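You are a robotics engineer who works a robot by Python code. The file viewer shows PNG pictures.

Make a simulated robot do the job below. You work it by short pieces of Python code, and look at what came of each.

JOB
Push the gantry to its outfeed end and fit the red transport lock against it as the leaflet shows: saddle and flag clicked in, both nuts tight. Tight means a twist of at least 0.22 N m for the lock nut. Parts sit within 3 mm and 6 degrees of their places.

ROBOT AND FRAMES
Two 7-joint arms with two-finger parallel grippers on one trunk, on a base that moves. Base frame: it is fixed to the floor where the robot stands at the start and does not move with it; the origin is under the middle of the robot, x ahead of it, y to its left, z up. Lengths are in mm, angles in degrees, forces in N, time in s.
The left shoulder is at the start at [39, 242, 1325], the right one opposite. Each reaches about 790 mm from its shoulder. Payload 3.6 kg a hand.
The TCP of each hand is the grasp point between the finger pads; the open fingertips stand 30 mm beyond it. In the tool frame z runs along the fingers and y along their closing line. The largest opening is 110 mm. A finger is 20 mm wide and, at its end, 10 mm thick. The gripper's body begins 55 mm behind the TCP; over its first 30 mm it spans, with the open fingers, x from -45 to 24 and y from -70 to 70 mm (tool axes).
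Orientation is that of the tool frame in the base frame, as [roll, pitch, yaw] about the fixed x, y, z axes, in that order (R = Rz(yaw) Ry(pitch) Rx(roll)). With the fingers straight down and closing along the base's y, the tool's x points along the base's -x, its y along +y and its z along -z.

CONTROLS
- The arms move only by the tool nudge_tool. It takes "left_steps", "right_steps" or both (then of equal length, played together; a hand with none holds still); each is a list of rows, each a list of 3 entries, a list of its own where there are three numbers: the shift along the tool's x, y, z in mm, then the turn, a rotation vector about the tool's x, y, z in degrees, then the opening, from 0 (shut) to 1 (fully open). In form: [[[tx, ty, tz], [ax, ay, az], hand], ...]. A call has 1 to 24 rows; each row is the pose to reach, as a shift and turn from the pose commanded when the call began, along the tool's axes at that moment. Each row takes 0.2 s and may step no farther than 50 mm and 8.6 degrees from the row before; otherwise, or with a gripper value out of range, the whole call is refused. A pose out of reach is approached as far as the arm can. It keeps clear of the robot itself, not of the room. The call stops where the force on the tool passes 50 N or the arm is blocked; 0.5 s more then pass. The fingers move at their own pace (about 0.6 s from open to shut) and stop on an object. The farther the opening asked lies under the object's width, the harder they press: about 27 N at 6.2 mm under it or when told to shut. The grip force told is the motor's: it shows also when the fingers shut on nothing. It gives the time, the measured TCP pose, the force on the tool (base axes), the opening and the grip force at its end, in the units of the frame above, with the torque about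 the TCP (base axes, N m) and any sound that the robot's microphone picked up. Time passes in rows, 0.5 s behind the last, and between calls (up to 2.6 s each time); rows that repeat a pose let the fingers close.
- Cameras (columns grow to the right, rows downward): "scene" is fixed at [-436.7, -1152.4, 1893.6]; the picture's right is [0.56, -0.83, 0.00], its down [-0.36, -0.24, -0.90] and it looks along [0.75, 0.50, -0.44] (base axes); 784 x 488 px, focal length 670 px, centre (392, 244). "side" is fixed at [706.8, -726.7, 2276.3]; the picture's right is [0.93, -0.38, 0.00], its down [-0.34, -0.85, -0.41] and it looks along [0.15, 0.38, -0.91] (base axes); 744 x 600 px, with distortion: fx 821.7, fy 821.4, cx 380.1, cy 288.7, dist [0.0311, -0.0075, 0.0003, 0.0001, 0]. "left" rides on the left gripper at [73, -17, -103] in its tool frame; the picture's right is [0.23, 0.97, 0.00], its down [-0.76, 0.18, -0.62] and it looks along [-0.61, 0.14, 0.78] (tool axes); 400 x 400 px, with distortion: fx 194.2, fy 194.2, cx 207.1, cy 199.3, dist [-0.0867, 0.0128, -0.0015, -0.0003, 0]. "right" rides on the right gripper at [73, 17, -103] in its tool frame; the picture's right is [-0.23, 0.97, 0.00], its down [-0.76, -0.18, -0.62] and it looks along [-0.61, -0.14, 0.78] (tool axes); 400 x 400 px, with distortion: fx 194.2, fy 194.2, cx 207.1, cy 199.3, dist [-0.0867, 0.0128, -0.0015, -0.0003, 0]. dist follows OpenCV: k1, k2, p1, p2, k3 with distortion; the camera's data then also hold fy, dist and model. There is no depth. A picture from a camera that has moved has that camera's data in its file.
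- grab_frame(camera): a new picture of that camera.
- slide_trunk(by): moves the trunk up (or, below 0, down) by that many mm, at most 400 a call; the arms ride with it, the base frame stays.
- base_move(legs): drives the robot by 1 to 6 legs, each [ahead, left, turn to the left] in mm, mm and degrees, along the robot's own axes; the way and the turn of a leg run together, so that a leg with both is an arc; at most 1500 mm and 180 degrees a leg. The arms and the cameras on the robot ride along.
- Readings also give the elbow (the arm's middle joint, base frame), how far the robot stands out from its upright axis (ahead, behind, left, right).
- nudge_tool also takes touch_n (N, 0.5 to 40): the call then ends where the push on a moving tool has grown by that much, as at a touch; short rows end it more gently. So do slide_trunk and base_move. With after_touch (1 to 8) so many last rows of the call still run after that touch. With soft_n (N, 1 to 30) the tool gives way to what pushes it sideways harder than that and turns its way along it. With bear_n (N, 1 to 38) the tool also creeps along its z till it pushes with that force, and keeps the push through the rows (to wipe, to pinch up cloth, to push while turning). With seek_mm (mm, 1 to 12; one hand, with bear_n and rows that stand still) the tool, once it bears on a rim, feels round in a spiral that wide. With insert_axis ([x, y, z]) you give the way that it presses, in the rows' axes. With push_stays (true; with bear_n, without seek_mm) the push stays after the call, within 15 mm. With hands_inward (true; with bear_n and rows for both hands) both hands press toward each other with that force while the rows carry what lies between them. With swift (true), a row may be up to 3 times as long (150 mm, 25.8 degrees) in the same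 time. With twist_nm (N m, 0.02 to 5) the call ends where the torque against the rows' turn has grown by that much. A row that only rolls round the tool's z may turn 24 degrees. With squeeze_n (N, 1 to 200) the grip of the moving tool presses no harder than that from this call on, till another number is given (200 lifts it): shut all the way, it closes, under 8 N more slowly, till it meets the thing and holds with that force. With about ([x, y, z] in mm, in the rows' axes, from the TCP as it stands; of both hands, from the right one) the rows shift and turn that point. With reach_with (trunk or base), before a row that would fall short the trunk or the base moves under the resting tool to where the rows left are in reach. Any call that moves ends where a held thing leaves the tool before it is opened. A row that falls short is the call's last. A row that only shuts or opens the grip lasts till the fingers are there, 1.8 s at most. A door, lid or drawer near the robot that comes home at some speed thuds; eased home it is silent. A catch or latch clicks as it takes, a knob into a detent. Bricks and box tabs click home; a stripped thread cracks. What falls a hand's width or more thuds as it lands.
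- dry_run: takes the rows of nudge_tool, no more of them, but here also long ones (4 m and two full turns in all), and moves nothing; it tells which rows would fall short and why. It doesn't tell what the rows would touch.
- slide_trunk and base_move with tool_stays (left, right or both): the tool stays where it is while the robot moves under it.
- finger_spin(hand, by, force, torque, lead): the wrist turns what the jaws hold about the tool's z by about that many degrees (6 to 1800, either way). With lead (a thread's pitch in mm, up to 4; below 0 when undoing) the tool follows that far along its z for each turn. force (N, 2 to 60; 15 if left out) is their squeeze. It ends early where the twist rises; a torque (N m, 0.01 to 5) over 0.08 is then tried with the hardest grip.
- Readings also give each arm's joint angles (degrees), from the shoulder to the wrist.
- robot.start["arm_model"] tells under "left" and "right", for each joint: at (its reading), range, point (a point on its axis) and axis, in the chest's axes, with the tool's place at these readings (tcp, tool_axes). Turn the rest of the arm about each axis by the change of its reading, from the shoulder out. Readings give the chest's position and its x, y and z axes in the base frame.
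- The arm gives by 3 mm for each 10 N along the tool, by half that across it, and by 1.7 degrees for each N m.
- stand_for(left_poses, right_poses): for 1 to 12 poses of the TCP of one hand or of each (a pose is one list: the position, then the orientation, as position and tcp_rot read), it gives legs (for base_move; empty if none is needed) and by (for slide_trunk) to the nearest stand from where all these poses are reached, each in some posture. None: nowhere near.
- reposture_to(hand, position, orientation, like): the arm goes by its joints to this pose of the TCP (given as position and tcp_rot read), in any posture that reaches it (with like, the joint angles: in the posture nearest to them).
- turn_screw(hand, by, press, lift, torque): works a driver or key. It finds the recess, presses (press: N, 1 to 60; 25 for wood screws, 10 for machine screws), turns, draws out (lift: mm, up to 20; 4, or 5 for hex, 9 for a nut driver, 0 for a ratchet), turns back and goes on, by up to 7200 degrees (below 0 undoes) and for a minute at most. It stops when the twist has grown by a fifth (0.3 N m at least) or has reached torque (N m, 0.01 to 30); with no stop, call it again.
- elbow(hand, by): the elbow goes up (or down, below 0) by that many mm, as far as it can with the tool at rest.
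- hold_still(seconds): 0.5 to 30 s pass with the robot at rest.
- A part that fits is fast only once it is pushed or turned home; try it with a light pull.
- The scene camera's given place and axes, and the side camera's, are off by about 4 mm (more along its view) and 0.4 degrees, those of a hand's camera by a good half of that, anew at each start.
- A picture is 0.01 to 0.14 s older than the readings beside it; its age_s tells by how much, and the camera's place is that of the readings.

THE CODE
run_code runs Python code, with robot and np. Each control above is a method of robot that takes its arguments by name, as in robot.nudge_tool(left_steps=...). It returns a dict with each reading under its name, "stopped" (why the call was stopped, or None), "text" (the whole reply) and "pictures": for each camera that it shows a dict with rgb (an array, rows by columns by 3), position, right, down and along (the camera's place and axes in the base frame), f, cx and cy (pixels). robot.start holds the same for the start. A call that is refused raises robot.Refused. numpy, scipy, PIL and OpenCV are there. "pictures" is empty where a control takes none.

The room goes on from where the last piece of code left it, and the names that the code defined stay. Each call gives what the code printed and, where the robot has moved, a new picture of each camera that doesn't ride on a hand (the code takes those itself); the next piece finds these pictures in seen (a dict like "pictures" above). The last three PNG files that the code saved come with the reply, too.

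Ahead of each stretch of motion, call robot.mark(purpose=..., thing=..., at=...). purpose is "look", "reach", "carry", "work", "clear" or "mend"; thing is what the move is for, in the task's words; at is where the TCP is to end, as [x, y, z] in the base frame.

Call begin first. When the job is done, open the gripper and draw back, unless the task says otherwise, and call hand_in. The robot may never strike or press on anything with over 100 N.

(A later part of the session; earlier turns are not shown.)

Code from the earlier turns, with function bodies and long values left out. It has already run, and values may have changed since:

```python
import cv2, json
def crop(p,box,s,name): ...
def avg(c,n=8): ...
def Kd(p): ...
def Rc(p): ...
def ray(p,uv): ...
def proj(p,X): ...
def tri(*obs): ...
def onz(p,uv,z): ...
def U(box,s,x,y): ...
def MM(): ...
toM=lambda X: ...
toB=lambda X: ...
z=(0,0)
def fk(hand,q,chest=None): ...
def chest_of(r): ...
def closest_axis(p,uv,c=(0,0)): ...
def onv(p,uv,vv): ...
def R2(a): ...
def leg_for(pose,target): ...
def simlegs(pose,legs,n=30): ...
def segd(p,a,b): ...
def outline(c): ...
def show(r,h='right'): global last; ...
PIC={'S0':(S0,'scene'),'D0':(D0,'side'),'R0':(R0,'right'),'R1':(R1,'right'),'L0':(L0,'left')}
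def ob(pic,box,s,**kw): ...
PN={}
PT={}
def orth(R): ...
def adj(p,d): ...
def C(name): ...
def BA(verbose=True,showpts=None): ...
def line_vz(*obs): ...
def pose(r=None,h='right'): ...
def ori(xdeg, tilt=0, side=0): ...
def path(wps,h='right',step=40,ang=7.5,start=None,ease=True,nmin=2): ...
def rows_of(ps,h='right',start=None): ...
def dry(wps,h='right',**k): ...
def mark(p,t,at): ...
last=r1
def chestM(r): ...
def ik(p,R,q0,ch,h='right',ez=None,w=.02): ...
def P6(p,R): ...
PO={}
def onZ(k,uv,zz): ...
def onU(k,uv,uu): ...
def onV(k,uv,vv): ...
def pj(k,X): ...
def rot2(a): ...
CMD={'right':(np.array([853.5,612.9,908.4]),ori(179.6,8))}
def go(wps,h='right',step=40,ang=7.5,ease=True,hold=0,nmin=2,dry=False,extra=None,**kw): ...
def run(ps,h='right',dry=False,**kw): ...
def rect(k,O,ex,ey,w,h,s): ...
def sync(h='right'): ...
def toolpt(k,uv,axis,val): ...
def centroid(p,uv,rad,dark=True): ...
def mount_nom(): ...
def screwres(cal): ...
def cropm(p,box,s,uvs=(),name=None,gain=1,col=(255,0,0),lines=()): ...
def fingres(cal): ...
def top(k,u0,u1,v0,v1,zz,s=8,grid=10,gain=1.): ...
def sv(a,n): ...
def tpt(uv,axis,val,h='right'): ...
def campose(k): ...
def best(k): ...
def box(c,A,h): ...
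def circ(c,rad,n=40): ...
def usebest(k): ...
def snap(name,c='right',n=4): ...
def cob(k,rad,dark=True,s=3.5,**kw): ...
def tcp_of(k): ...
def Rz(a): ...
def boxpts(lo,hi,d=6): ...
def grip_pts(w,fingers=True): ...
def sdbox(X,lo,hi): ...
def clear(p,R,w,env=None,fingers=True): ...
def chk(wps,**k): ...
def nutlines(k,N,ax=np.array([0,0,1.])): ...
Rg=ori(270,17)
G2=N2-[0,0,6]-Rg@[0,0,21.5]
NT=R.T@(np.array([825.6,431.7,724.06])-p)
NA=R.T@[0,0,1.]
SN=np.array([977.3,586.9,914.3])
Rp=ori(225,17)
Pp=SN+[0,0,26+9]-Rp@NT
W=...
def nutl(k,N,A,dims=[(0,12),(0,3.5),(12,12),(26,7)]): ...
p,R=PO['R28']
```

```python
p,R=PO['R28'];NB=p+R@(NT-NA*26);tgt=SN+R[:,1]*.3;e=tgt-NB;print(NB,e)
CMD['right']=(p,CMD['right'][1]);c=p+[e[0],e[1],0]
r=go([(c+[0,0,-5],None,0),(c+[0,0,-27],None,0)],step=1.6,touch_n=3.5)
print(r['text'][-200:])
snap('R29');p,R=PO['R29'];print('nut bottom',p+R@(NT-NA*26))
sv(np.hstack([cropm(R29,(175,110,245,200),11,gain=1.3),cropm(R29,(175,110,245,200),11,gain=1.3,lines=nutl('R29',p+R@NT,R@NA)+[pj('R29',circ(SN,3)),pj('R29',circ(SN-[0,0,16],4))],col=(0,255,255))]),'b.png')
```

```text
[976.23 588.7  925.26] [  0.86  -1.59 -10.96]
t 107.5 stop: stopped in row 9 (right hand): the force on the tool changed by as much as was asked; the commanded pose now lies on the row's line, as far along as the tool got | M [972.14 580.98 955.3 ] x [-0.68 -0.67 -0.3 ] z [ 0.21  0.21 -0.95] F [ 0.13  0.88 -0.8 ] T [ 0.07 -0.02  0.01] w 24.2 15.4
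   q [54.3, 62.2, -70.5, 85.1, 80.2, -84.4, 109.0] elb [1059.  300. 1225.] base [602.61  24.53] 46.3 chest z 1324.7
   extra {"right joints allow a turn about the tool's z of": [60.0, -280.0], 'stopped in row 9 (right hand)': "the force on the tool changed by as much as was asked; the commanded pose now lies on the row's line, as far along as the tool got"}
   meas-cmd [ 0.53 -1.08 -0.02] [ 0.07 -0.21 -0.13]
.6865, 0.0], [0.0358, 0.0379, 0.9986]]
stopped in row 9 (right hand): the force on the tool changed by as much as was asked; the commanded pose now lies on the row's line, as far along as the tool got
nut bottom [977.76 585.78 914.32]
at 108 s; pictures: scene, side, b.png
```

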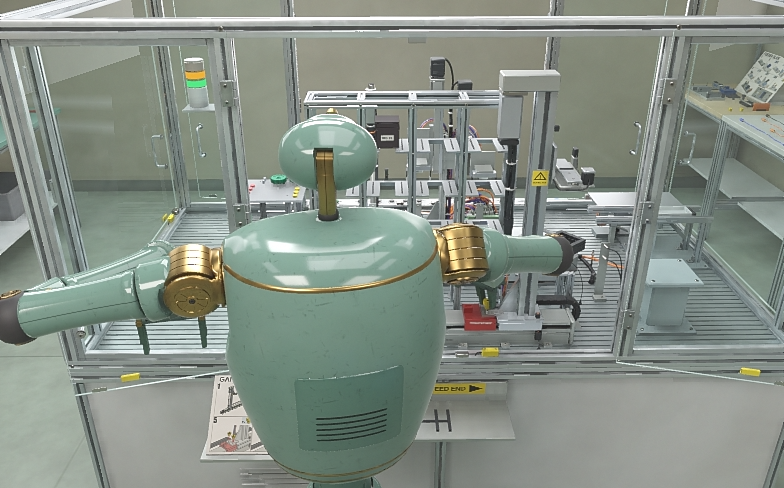

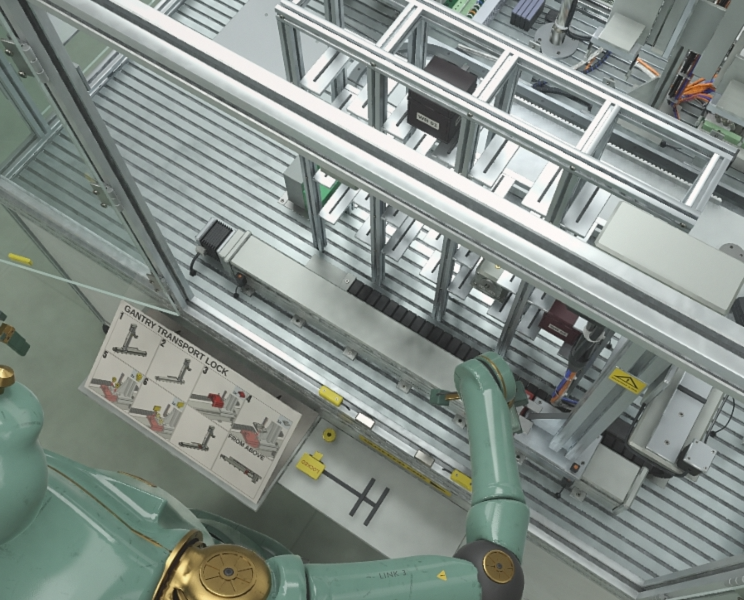

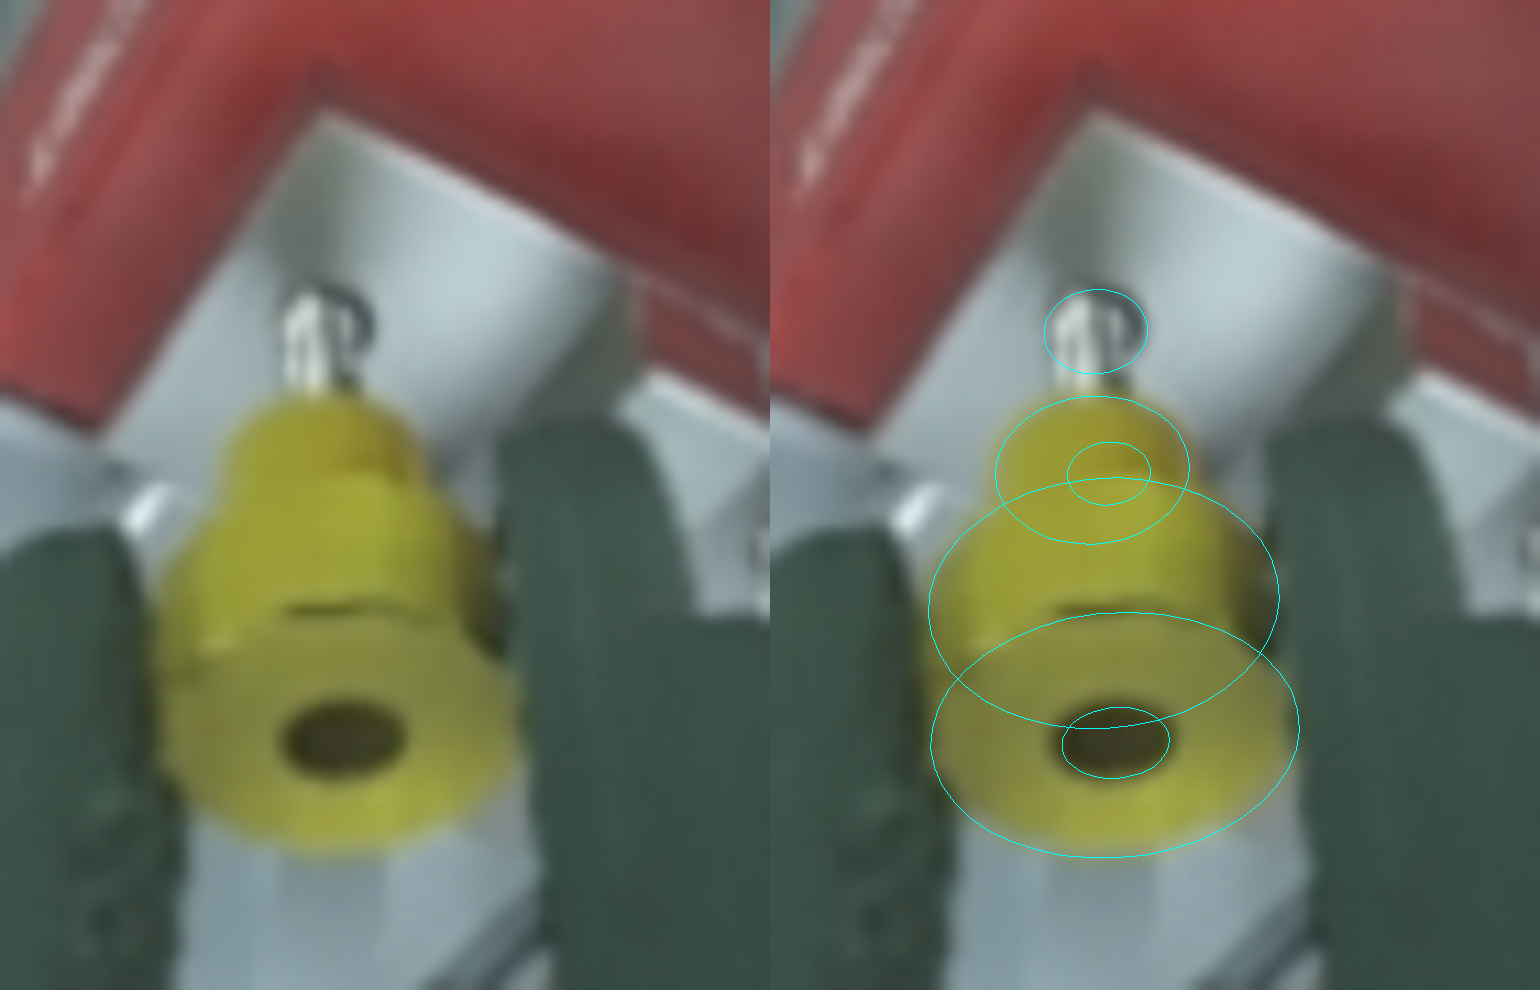

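```python
mark('work','lock nut',(977.3,586.9,942))
p,R=PO['R29'];CMD['right']=(p,CMD['right'][1]);c,Rc0=CMD['right']
ax=c+Rc0@NT+Rc0[:,1]*.5
ps=[]
for a in np.arange(5,56,5):
    Rr=Rz(-a)@Rc0;ps.append((ax-Rr@NT,Rr,0))
run(ps,dry=True)
r=run(ps,bear_n=4,insert_axis=(-NA).tolist(),twist_nm=.12)
print(r['text'][-400:])
snap('R30');p,R=PO['R30'];print('nut bottom',p+R@(NT-NA*26))
def nutview(k,S,name='b.png'):
    p,R=PO[k];q=PIC[k][0]
    sv(np.hstack([cropm(q,(175,110,245,200),11,gain=1.3),cropm(q,(175,110,245,200),11,gain=1.3,lines=nutl(k,p+R@NT,R@NA)+[pj(k,circ(S,3)),pj(k,circ(S-[0,0,16],4))],col=(0,255,255))]),name)
nutview('R30',SN);crop(R30,(0,0,400,260),3.5,'a.png')
```

```text
11 rows: every row is in reach
t 110.2 stop: None | M [970.06 587.43 943.6 ] x [-0.94  0.17 -0.29] z [ 0.29 -0.06 -0.96] F [-0.27 -0.91  3.8 ] T [-0.03 -0.03  0.05] w 24.2 15.8
   q [58.5, 50.3, -70.2, 66.1, 91.7, -102.9, 160.7] elb [1014.  338. 1210.] base [602.61  24.53] 46.3 chest z 1326.1
   extra {"right joints allow a turn about the tool's z of": [10.0, -330.0]}
   meas-cmd [ -0.07  -0.14 -11.33] [-0.3  -0.05 -0.19]
, -70.2, 66.1, 91.7, -102.9, 160.7]
right_elbow: [857.4, -637.9, 1209.7]
right joints allow a turn about the tool's z of: [10.0, -330.0]
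trunk travel left (down, up): [-440.0, 323.0]
robot x, y, heading: [364.9, -480.2, 46.3]
stands out: [561.0, 315.0, 618.0, 533.0]
chest position: [375.1, -469.0, 1326.1]
chest axes: [[0.6857, 0.7261, -0.0516], [-0.7271, 0.6866, -0.0005], [0.0351, 0.0378, 0.9987]]
nut bottom [977.79 586.61 902.6 ]
at 110 s; pictures: scene, side, b.png, a.png
```

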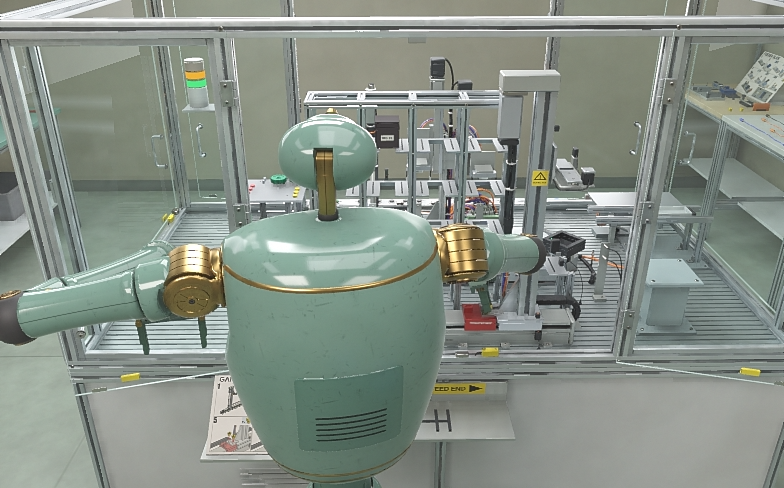

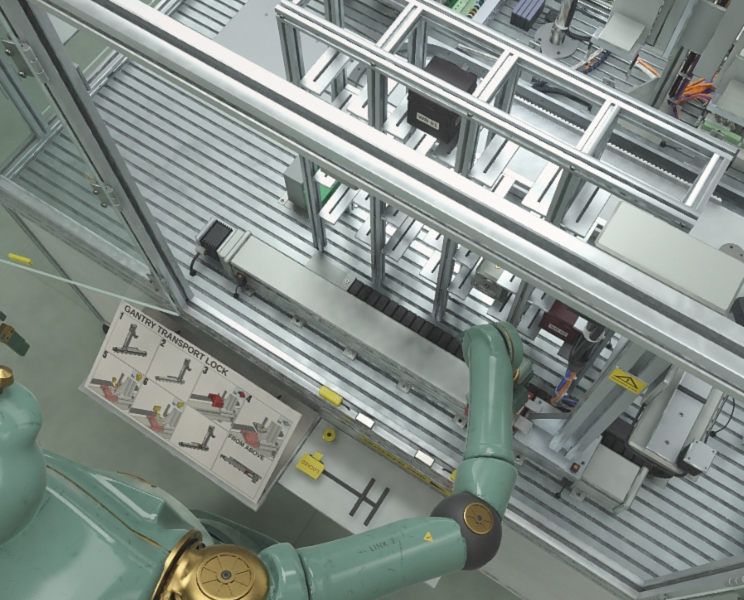

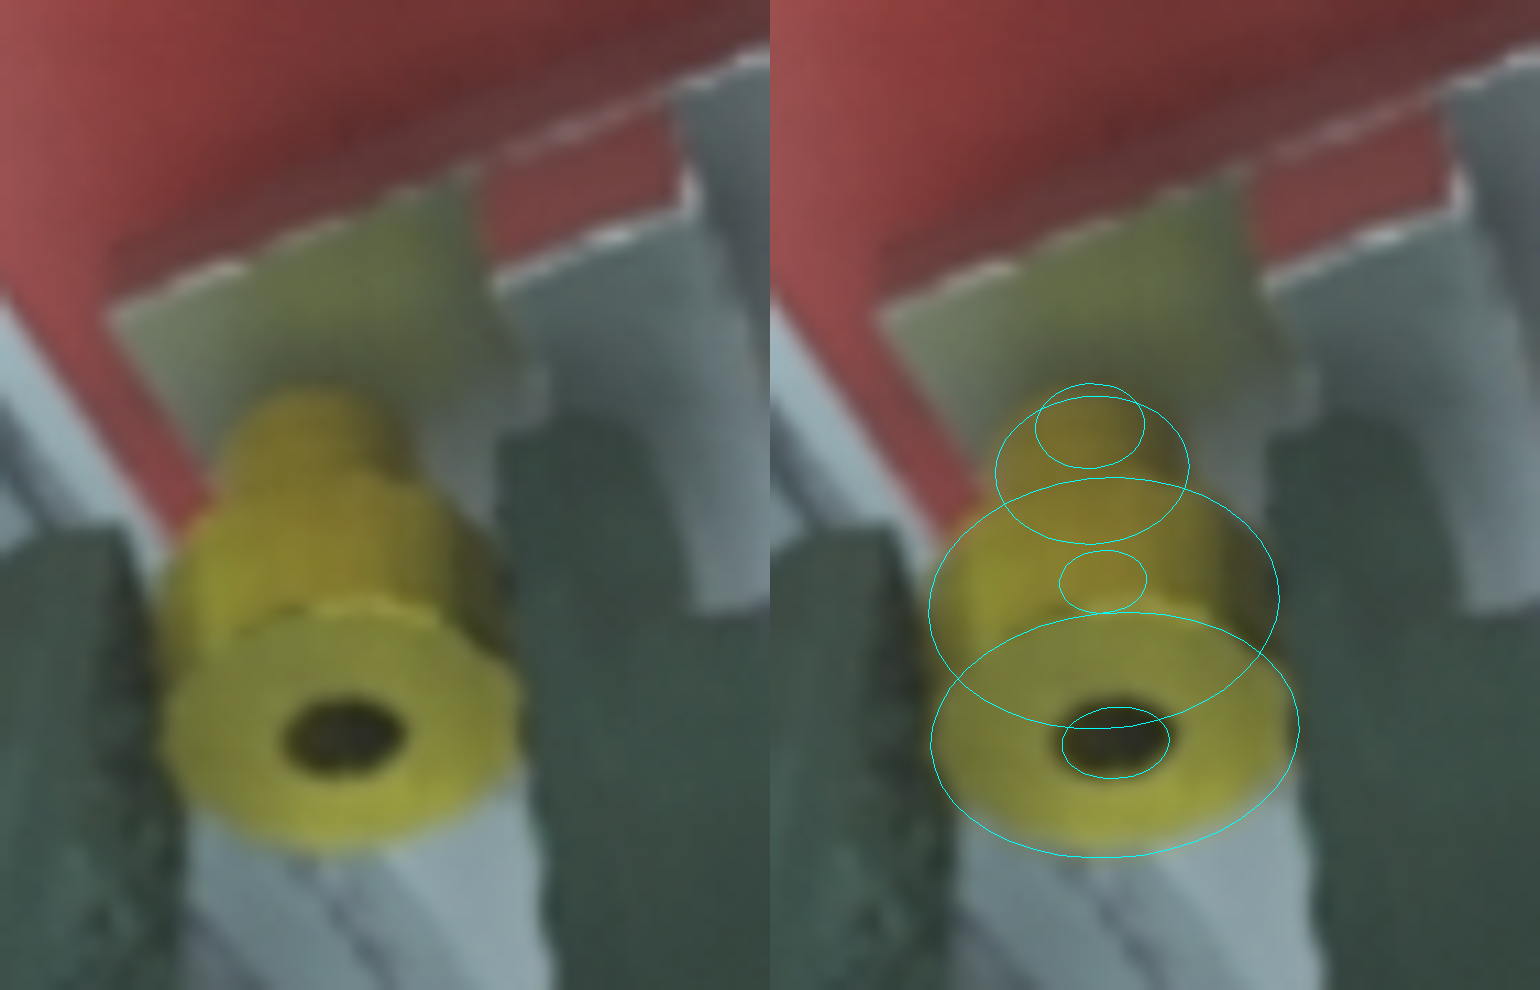

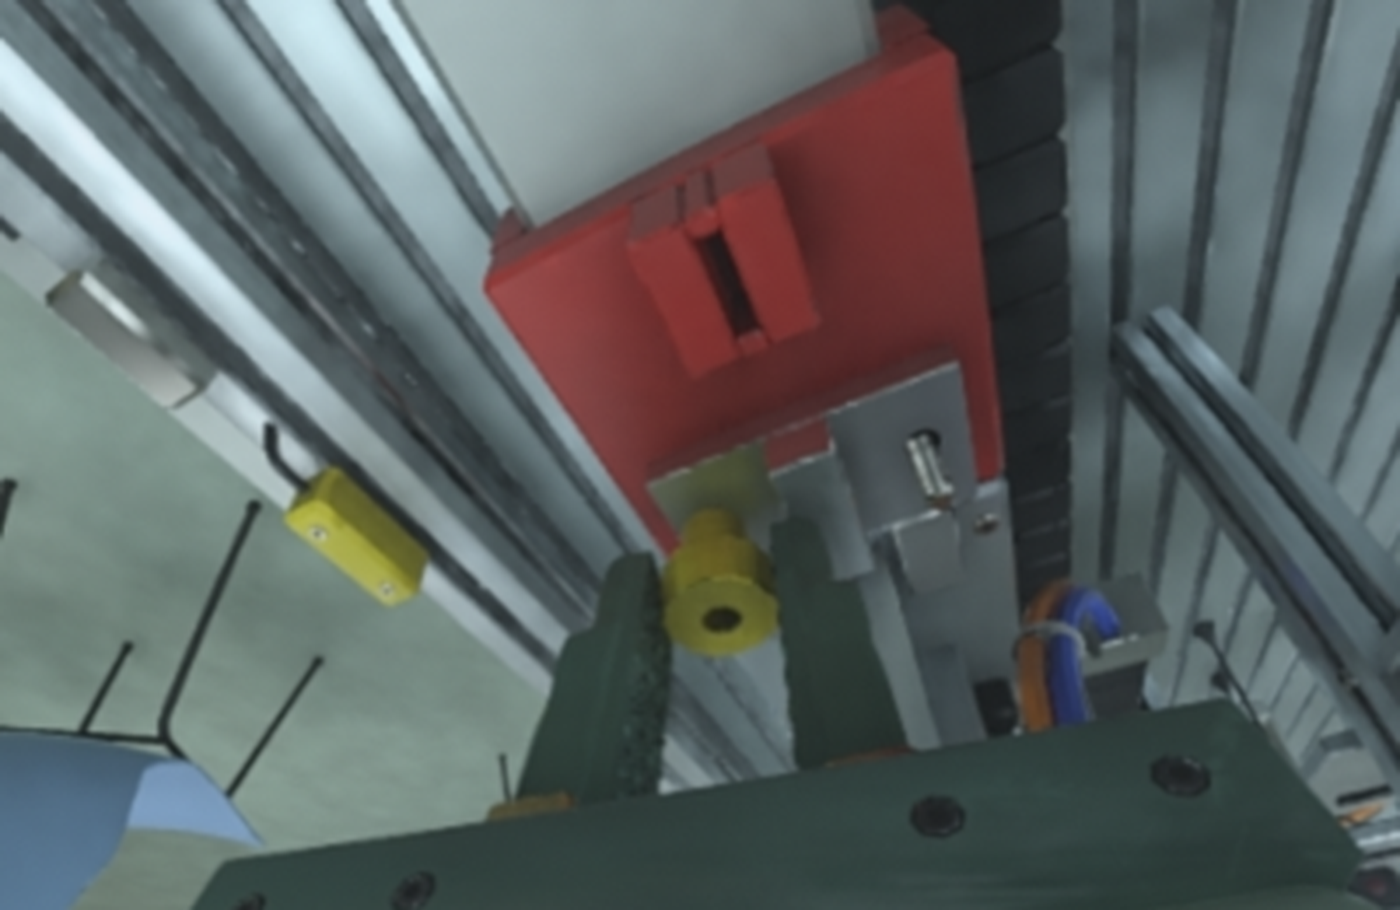

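```python
p,R=PO['R30'];CMD['right']=(p-[0,0,1.0],CMD['right'][1]);c,Rc0=CMD['right']
AX=np.array([977.4,586.9]);ZS=944.
OPN=.31
ps=[(c+[0,0,1],Rc0,OPN)]
for i,t in enumerate([1/3,2/3,1]):
    Rr=ori(170+15*t,17*(1-t));ps.append((np.r_[AX,ZS+.8-21.5]-Rr@[-.8*(1-t),0,21.5],Rr,OPN))
for a in np.linspace(185,305,7)[1:]: ps.append((ps[3][0],ori(a),OPN))
run(ps,dry=True)
r=run(ps)
snap('R31');print(PO['R31'][0]);crop(R31,(0,0,400,260),3.5,'a.png')
sv(top('R31',950,1005,560,615,928.6,16,gain=1.3),'b.png')
```

```text
10 rows: every row is in reach
t 112.5 stop: None | M [977.93 586.82 942.8 ] x [ 0.58 -0.82  0.  ] z [-0. -0. -1.] F [-0.02  0.5   0.6 ] T [-0.04  0.    0.01] w 33.8 0.0
   q [49.9, 54.9, -55.7, 66.1, 98.0, -93.7, 10.6] elb [1041.  310. 1201.] base [602.61  24.53] 46.3 chest z 1326.9
   extra {"right joints allow a turn about the tool's z of": [160.0, -180.0]}
   meas-cmd [ 0.53 -0.08 -2.  ] [-0.12  0.16  0.3 ]
[978.1  586.84 942.41]
at 113 s; pictures: scene, side, a.png, b.png
```

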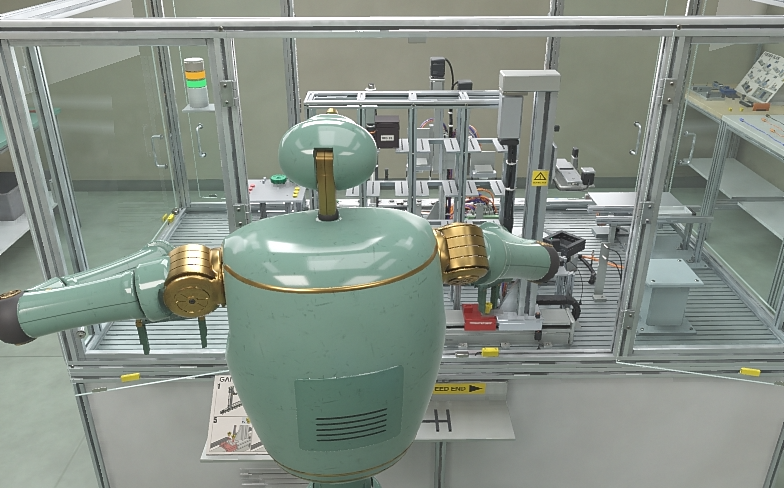

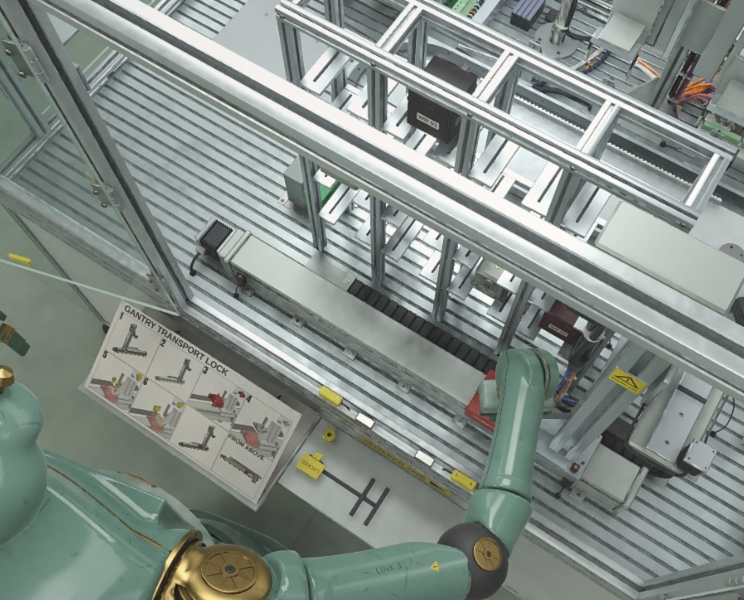

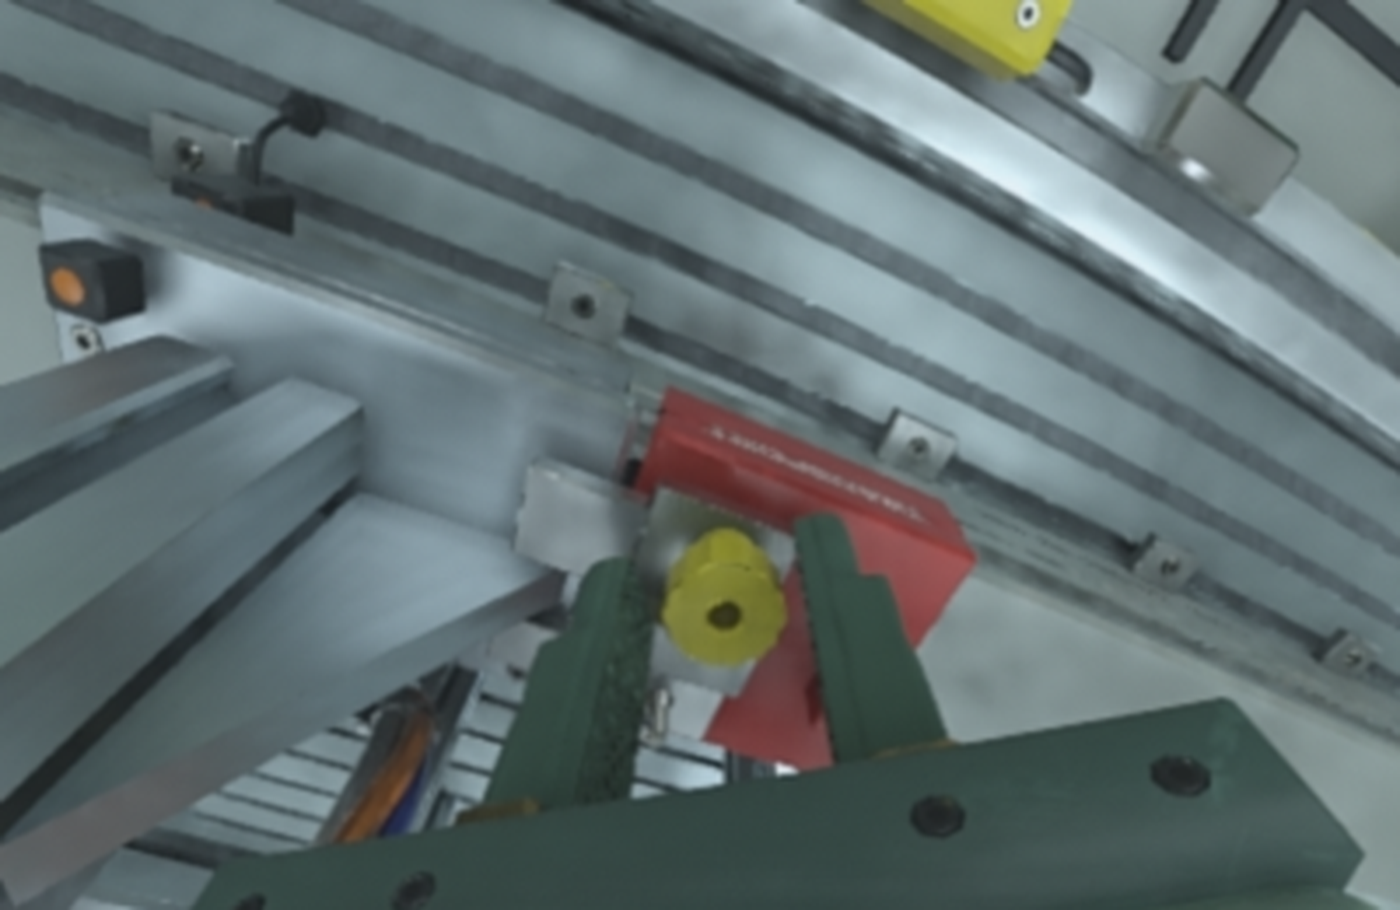

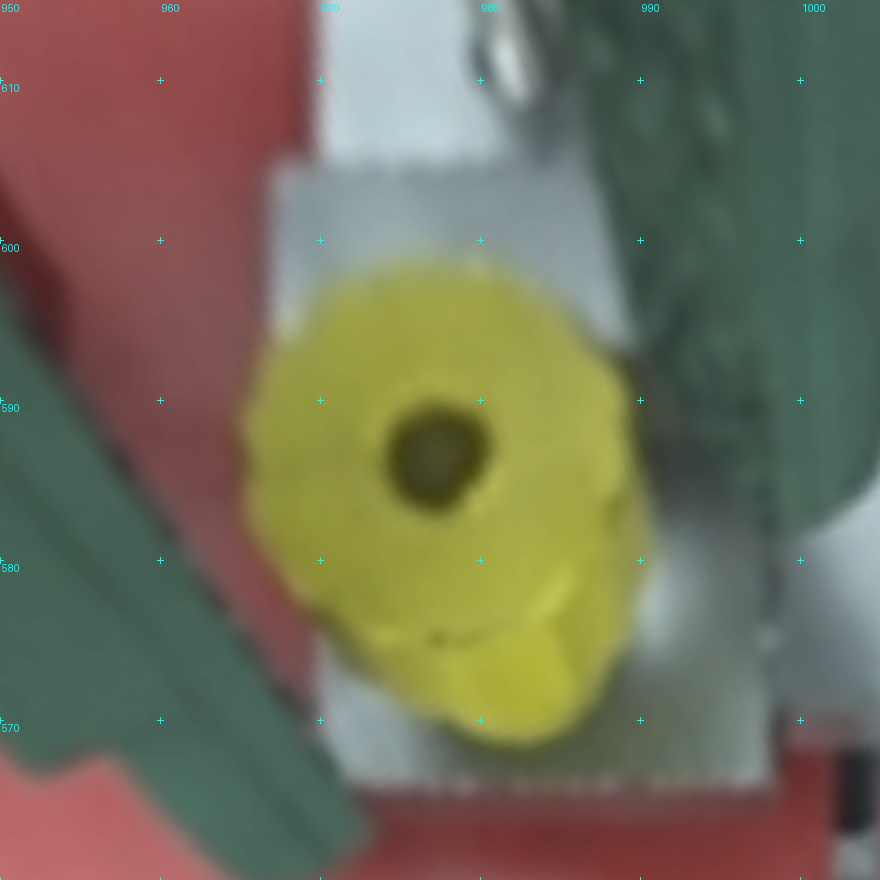

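```python
CMD['right']=(PO['R31'][0],CMD['right'][1]);c=CMD['right'][0]+[-.7,-.2,.8]
r=run([(c,ori(305),.26),(c,ori(305),0)],squeeze_n=12)
def turn(a0,a1,dz=0,tw=.1,rate=22,g=0,T=np.eye(3),**kw):
    c=CMD['right'][0];n=int(np.ceil(abs(a1-a0)/rate))
    return run([(c+[0,0,dz*t],T@ori(a0+(a1-a0)*t),g) for t in np.arange(1,n+1)/n],twist_nm=tw,**kw)
r=turn(305,155,bear_n=3)
snap('R32');print(PO['R32'][0]);crop(R32,(0,0,400,260),3.5,'a.png')
sv(top('R32',950,1005,560,615,928.6,16,gain=1.3),'b.png')
```

```text
t 113.9 stop: None | M [976.38 585.83 943.  ] x [ 0.58 -0.82 -0.  ] z [ 0.  0. -1.] F [ 1.08 -0.02  0.8 ] T [-0.06  0.02  0.05] w 24.1 11.1
   q [49.7, 55.3, -55.7, 67.0, 97.8, -93.4, 11.0] elb [1037.  310. 1204.] base [602.61  24.53] 46.3 chest z 1327.0
   extra {"right joints allow a turn about the tool's z of": [160.0, -180.0]}
   meas-cmd [-1.02 -0.81 -0.21] [ 0.14 -0.02  0.2 ]
t 115.7 stop: None | M [976.3  587.47 943.1 ] x [-0.91  0.43  0.  ] z [-0.  0. -1.] F [-2.37  2.02  2.3 ] T [-0.03  0.03  0.01] w 24.1 9.9
   q [51.8, 55.8, -59.6, 66.7, 99.1, -91.5, 160.9] elb [1039.  314. 1208.] base [602.53  24.59] 46.4 chest z 1326.9
   extra {"right joints allow a turn about the tool's z of": [10.0, -330.0]}
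   meas-cmd [-1.1   0.83 -0.11] [ 0.18  0.14 -0.2 ]
[976.39 587.56 943.26]
at 116 s; pictures: scene, side, a.png, b.png
```

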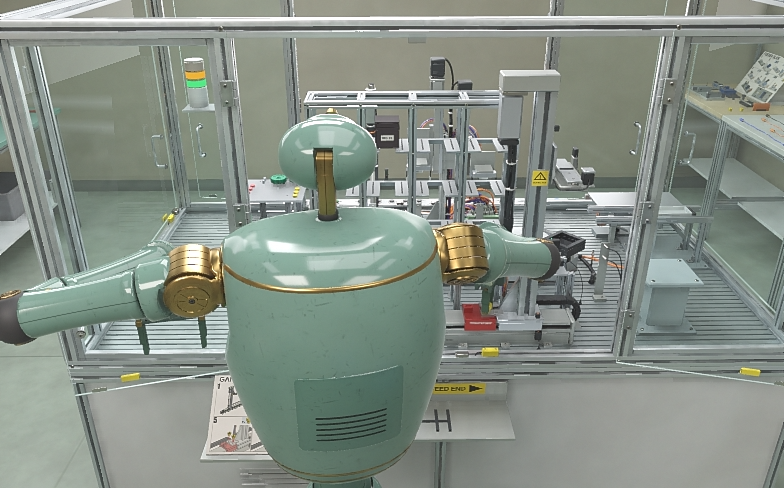

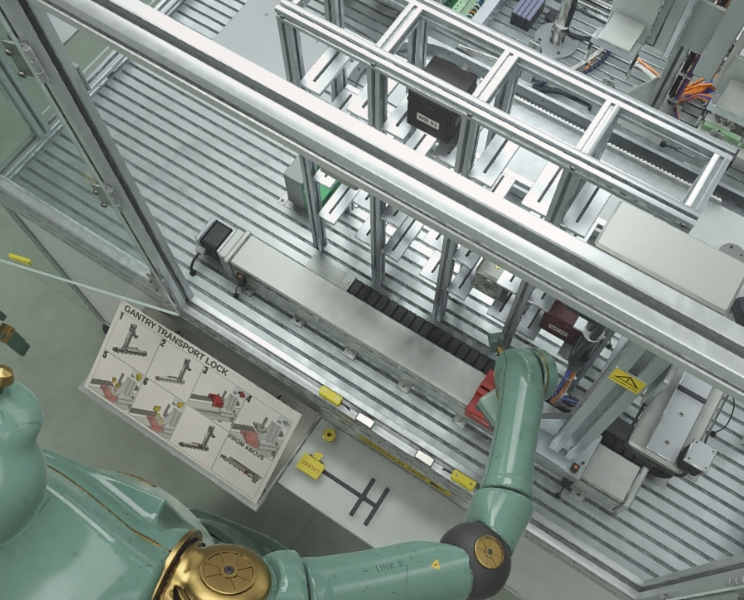

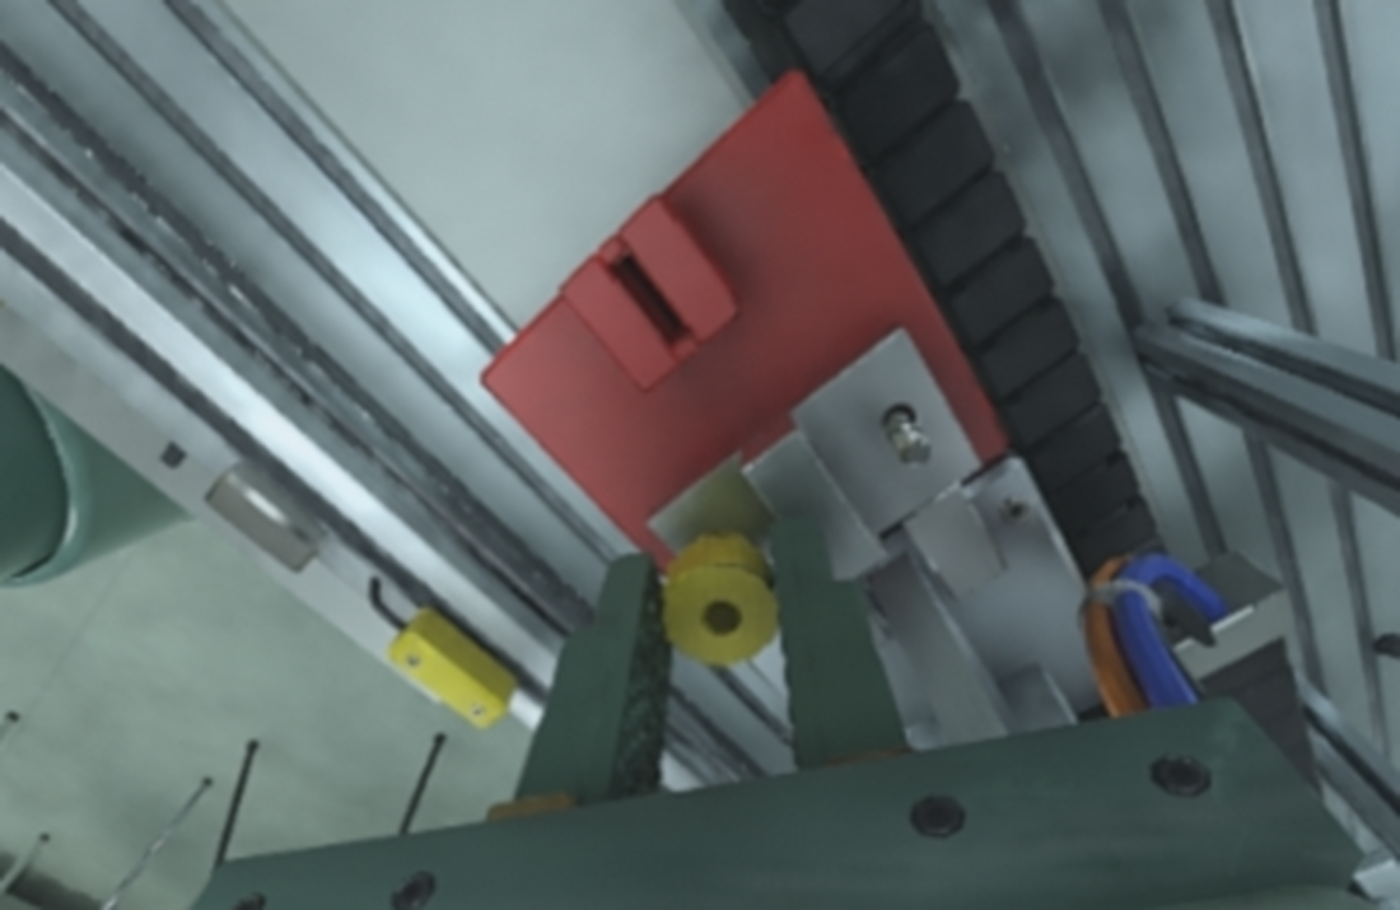

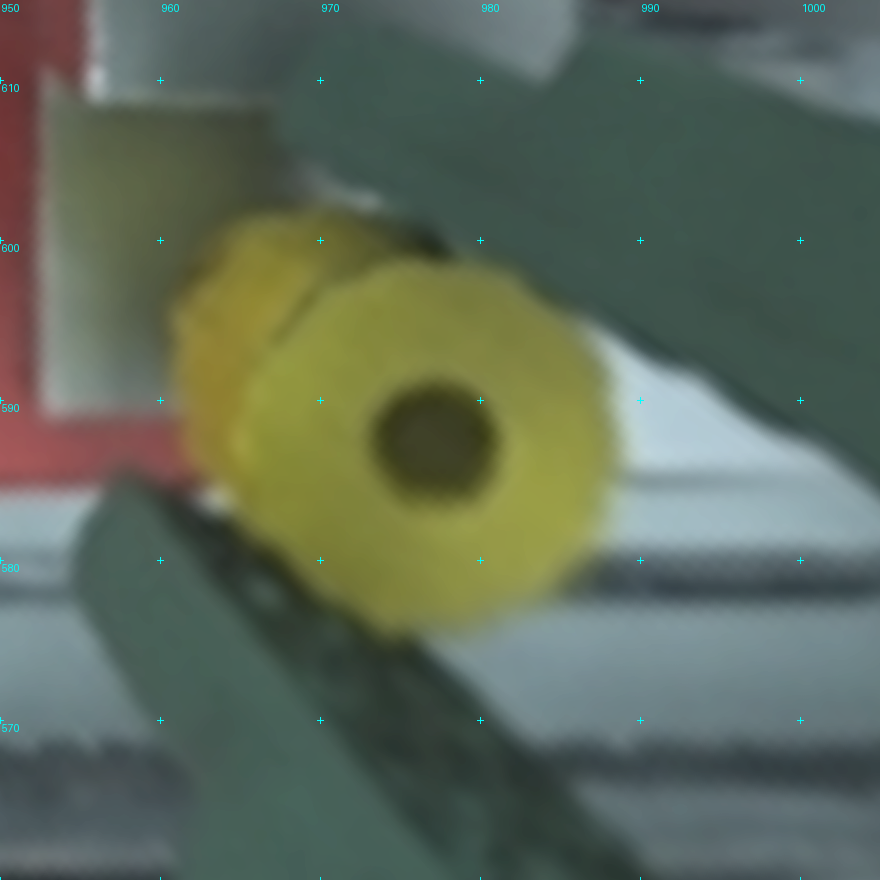

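```python
def back(a0,a1,c,rate=22,T=np.eye(3),**kw):
    c0=CMD['right'][0];n=int(np.ceil(abs(a1-a0)/rate))
    ps=[(c0,T@ori(a0),OPN)]+[(c0+(c-c0)*t,T@ori(a0+(a1-a0)*t),OPN if t<1 else .26) for t in np.arange(1,n+1)/n]+[(c,T@ori(a1),0)]
    return run(ps,**kw)
def nutpix(p): return centroid(p,U(z,3.5,721,612),7)
def refshift(p,q,box):
    g=lambda a:a['rgb'].astype(np.float32).mean(2)
    x0,y0,x1,y1=box;Wm=np.array([[1,0,x0],[0,1,y0]],np.float32)
    _,Wm=cv2.findTransformECC(g(q)[y0:y1,x0:x1],g(p),Wm,cv2.MOTION_TRANSLATION,(3,100,1e-6),None,3);return Wm[:,2]-[x0,y0]
CN=CMD['right'][0]+[-.2,.2,.3];CMD['right']=(CMD['right'][0],ori(155))
print('nut px',nutpix(R32))
import io,contextlib
def quiet(f,*a,**k):
    with contextlib.redirect_stdout(io.StringIO()): return f(*a,**k)
def brief(r):
    p,R=pose(r);print('t',r['clock'],'P',p,'az',round(np.degrees(np.arctan2(R[1,0],R[0,0]))%360,1),'F',toM(r['right_contact_force']),'Tz',r['right_moment'][2],'w',r['right_gripper_width'],r['right_gripper_force'],r['stopped'],r.get('heard',''),[v for k,v in r.items() if 'reach' in k])
for i in range(3):
    r=quiet(back,155,305,CN);brief(r)
    if r['stopped'] or not 22<r['right_gripper_width']<26: break
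    r=quiet(turn,305,155,dz=-.7);brief(r)
    snap('R33')
    if r['stopped']: break
    print('   nut px',nutpix(R33),refshift(R33,R32,(235,85,295,140)))
crop(R33,(0,0,400,260),3.5,'a.png')
```

```text
nut px [205.77 175.84]
t 118.9 P [978.61 586.59 941.6 ] az 304.9 F [ 0.38 -0.51  2.1 ] Tz -0.03 w 24.1 9.9 None  []
t 120.7 P [976.97 586.15 940.  ] az 154.8 F [-1.72 -0.02  2.1 ] Tz 0.04 w 24.1 10.7 None  []
   nut px [205.84 176.01] [0.36 0.03]
t 123.9 P [977.13 585.67 941.8 ] az 304.9 F [1.1  2.28 1.9 ] Tz 0.04 w 23.8 9.8 None  []
t 125.2 P [974.02 582.97 941.7 ] az 234.6 F [-1.14 -1.64  2.2 ] Tz -0.02 w 23.7 9.9 stopped in row 5 (right hand): the torque grew by the amount asked; the commanded pose is now the measured one  []
at 125 s; pictures: scene, side, a.png
```

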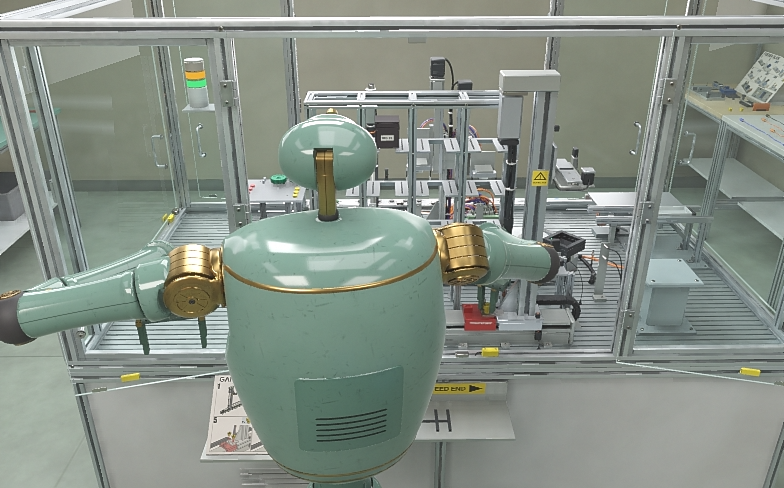

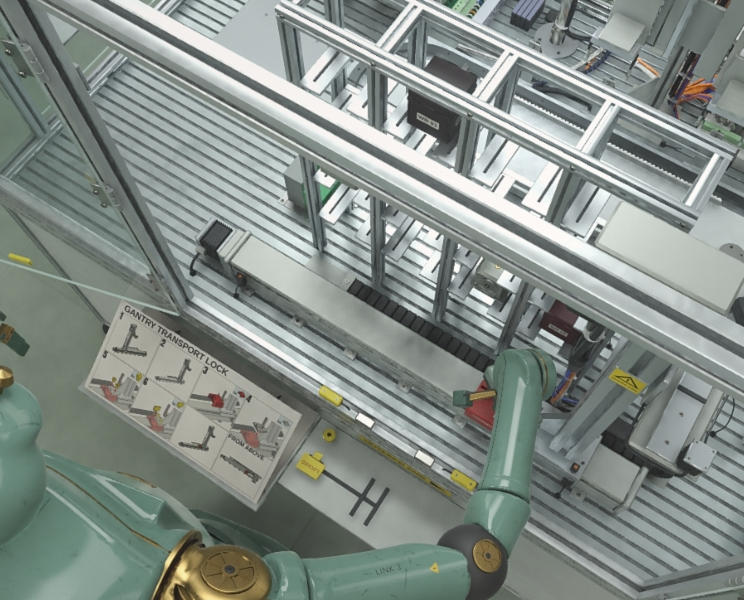

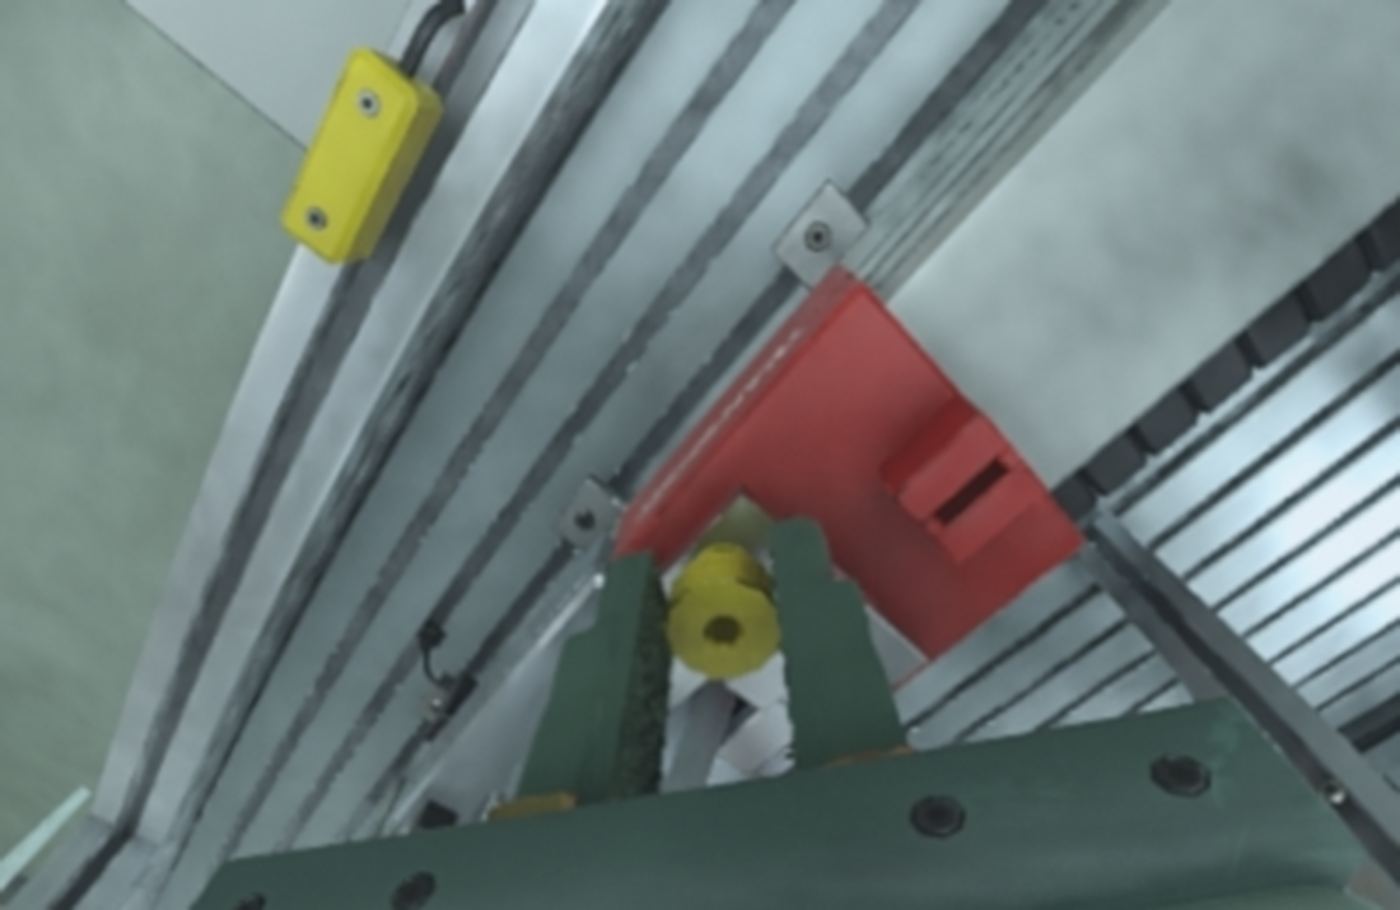

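```python
ob('R33',(0,0),3.5,yelRa=(367,103),yelRb=(317,218),foot5=(585,520),slt=(971,491),foot4=(818,237),s2FL=(1086,538,.7))
ob('R32',(0,0),3.5,yelRa=(413,659),yelRb=(477,712),slt=(649,299),s2NL=(479,380,.7),s2FL=(797,66,.7),csF=(1014,509),stF=(914,450,.6))
ob('R31',(0,0),3.5,yelRa=(1028,13),foot5=(583,305),foot4=(919,447),foot6=(189,153),sens2=(66,287),s2NL=(977,561,.7))
ob('R30',(0,0),3.5,yelRa=(318,533),yelRb=(387,590),slt=(727,284),s2NL=(483,289,.7),s2FL=(957,56,.7),csF=(987,521),stF=(939,496,.6))
ob('R28',(0,0),3.5,yelRa=(237,42),yelRb=(225,181),foot4=(747,47),foot5=(566,399),slt=(926,361),sens2=(492,729),s2FL=(1056,372,.7))
ob('R30',(0,0),3.5,ribA=(836,452,.6),ribB=(771,474,.6),plA=(959,362,.5),plB=(645,487,.5))
ob('R32',(0,0),3.5,ribA=(799,430,.6),ribB=(744,469,.6),plA=(903,327,.5),plB=(646,525,.5))
ob('R28',(0,0),3.5,ribA=(845,496,.6),ribB=(803,473,.6),plB=(704,392,.5),plA=(913,508,.6))
ob('R22',(140,110),9,ribB=(586,264,.6),plA=(981,123,.5),plB=(333,272,.5),stF=(919,362,.6),csF=(1024,532))
ob('R22',(0,0),3.5,yelRa=(328,511),yelRb=(369,579),slt=(708,329))
BA(verbose=False)
for k in('R30','R31','R32','R33'):print(k,PN[k],tcp_of(k)[0])
for n in('ribA','ribB','plA','plB','stF','slt'):print(n,toM(PT[n]))
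def nutz(k,uv,ax):
    o,d=ray(C(k),uv);o=toM(o);d=toM(d);t=(np.array(ax)-o[:2])@d[:2]/(d[:2]@d[:2]);return o+t*d
sF=toM(PT['stF']);axN=sF[:2]+[.1,-48]
for k,uv in[('R30',(721,619)),('R31',(724,615)),('R32',(721,617)),('R33',(722,629))]: print(k,nutz(k,centroid(PIC[k][0],U(z,3.5,*uv),7),axN))
print(last['text'])
```

```text
R30 [-0.02 -0.01  0.01 -0.17 -0.46 -0.04] [970.25 588.27 942.82]
R31 [ 0.    0.01 -0.04  0.1  -0.39  0.33] [978.07 586.72 941.91]
R32 [-0.    0.    0.03 -0.27 -0.11  0.11] [976.21 587.35 943.11]
R33 [ 0.03  0.02 -0.02 -0.09  0.48 -0.05] [974.45 583.58 941.53]
ribA [961.61 618.34 909.38]
ribB [961.51 604.94 909.1 ]
plA [960.81 645.47 897.71]
plB [960.94 577.29 898.42]
stF [976.94 634.83 914.38]
slt [925.67 610.59 907.36]
R30 [976.97 586.65 927.85]
R31 [976.96 586.8  927.13]
R32 [977.11 586.93 927.89]
R33 [977.22 586.63 926.28]
clock: 125.2
left_position: [307.1, -69.5, 1071.9]
left_tcp_rot: [180.0, 0.0, -133.3]
left_contact_force: [-0.4, 0.4, 0.1]
left_moment: [0.02, -0.01, 0.0]
left_gripper_width: 110.1
left_gripper_force: 0.0
left_joint angles: [14.9, 80.2, -23.8, 143.3, 110.8, -110.6, 92.1]
left_elbow: [19.5, -49.4, 1270.2]
right_position: [1035.4, -465.3, 941.7]
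right_tcp_rot: [180.0, -0.5, 179.5]
right_contact_force: [-2.0, 0.0, 2.2]
right_moment: [0.02, 0.06, -0.02]
right_gripper_width: 23.7
right_gripper_force: 9.9
right_joint angles: [49.4, 54.9, -55.3, 66.9, 98.0, -94.2, 82.0]
right_elbow: [850.2, -671.5, 1198.3]
right joints allow a turn about the tool's z of: [90.0, -250.0]
trunk travel left (down, up): [-439.0, 324.0]
robot x, y, heading: [364.9, -480.2, 46.3]
stands out: [533.0, 316.0, 618.0, 555.0]
chest position: [375.6, -468.4, 1325.9]
chest axes: [[0.6857, 0.7261, -0.0515], [-0.7271, 0.6866, -0.0005], [0.035, 0.0377, 0.9987]]
stopped in row 5 (right hand): the torque grew by the amount asked; the commanded pose is now the measured one
at 125 s; pictures: none, as the robot has not moved
```

```python
p,R=tcp_of('R33');a0=np.degrees(np.arctan2(R[1,0],R[0,0]))%360;CMD['right']=(p,PO['R33'][1])
CN=np.array([977.1,586.9,945.3])
ps=[(p,CMD['right'][1],OPN),((p+CN)/2,ori(a0+3),OPN),(CN,ori(a0+10),OPN)]+[(CN,ori(a),OPN if a<305 else .26) for a in np.linspace(a0+10,305,4)[1:]]+[(CN,ori(305),0)]
r=quiet(run,ps);brief(r)
for i in range(3):
    if i: 
        r=quiet(back,155,305,CN);brief(r)
    if r['stopped'] or not 22<r['right_gripper_width']<26: break
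    r=quiet(turn,305,155,dz=-.5);brief(r)
    snap('R34')
    if r['stopped']: break
    print('   nut px',nutpix(R34),refshift(R34,R32,(235,85,295,140)),nutz('R34',nutpix(R34),axN))
crop(R34,(0,0,400,260),3.5,'a.png')
```

```text
t 127.6 P [976.69 586.1  945.2 ] az 305.7 F [-3.97 -4.3   1.1 ] Tz -0.02 w 24.0 10.2 None  []
t 129.7 P [978.53 586.64 943.7 ] az 155.2 F [-0.29 -7.23  1.1 ] Tz 0.05 w 23.9 10.2 None  []
   nut px [204.19 170.43] [-0.11 -3.73] [976.92 586.69 925.85]
t 132.8 P [976.1 587.  944.7] az 305.4 F [-3.38 -4.84  1.  ] Tz -0.07 w 23.9 10.3 None  []
t 134.7 P [976.34 586.47 945.2 ] az 155.9 F [-3.15 -7.31  1.5 ] Tz -0.01 w 23.9 10.2 None  []
   nut px [205.42 171.72] [ 0.47 -0.61] [977.26 587.11 924.83]
t 137.8 P [975.8  587.09 945.8 ] az 305.8 F [-4.22 -2.91  0.5 ] Tz 0.02 w 24.0 10.2 None  []
t 139.8 P [977.48 586.53 944.7 ] az 155.3 F [-1.77 -6.2   0.  ] Tz 0.05 w 23.9 10.5 None  []
   nut px [204.8  170.85] [ 0.2 -2.6] [976.97 586.74 925.79]
at 140 s; pictures: scene, side, a.png
```

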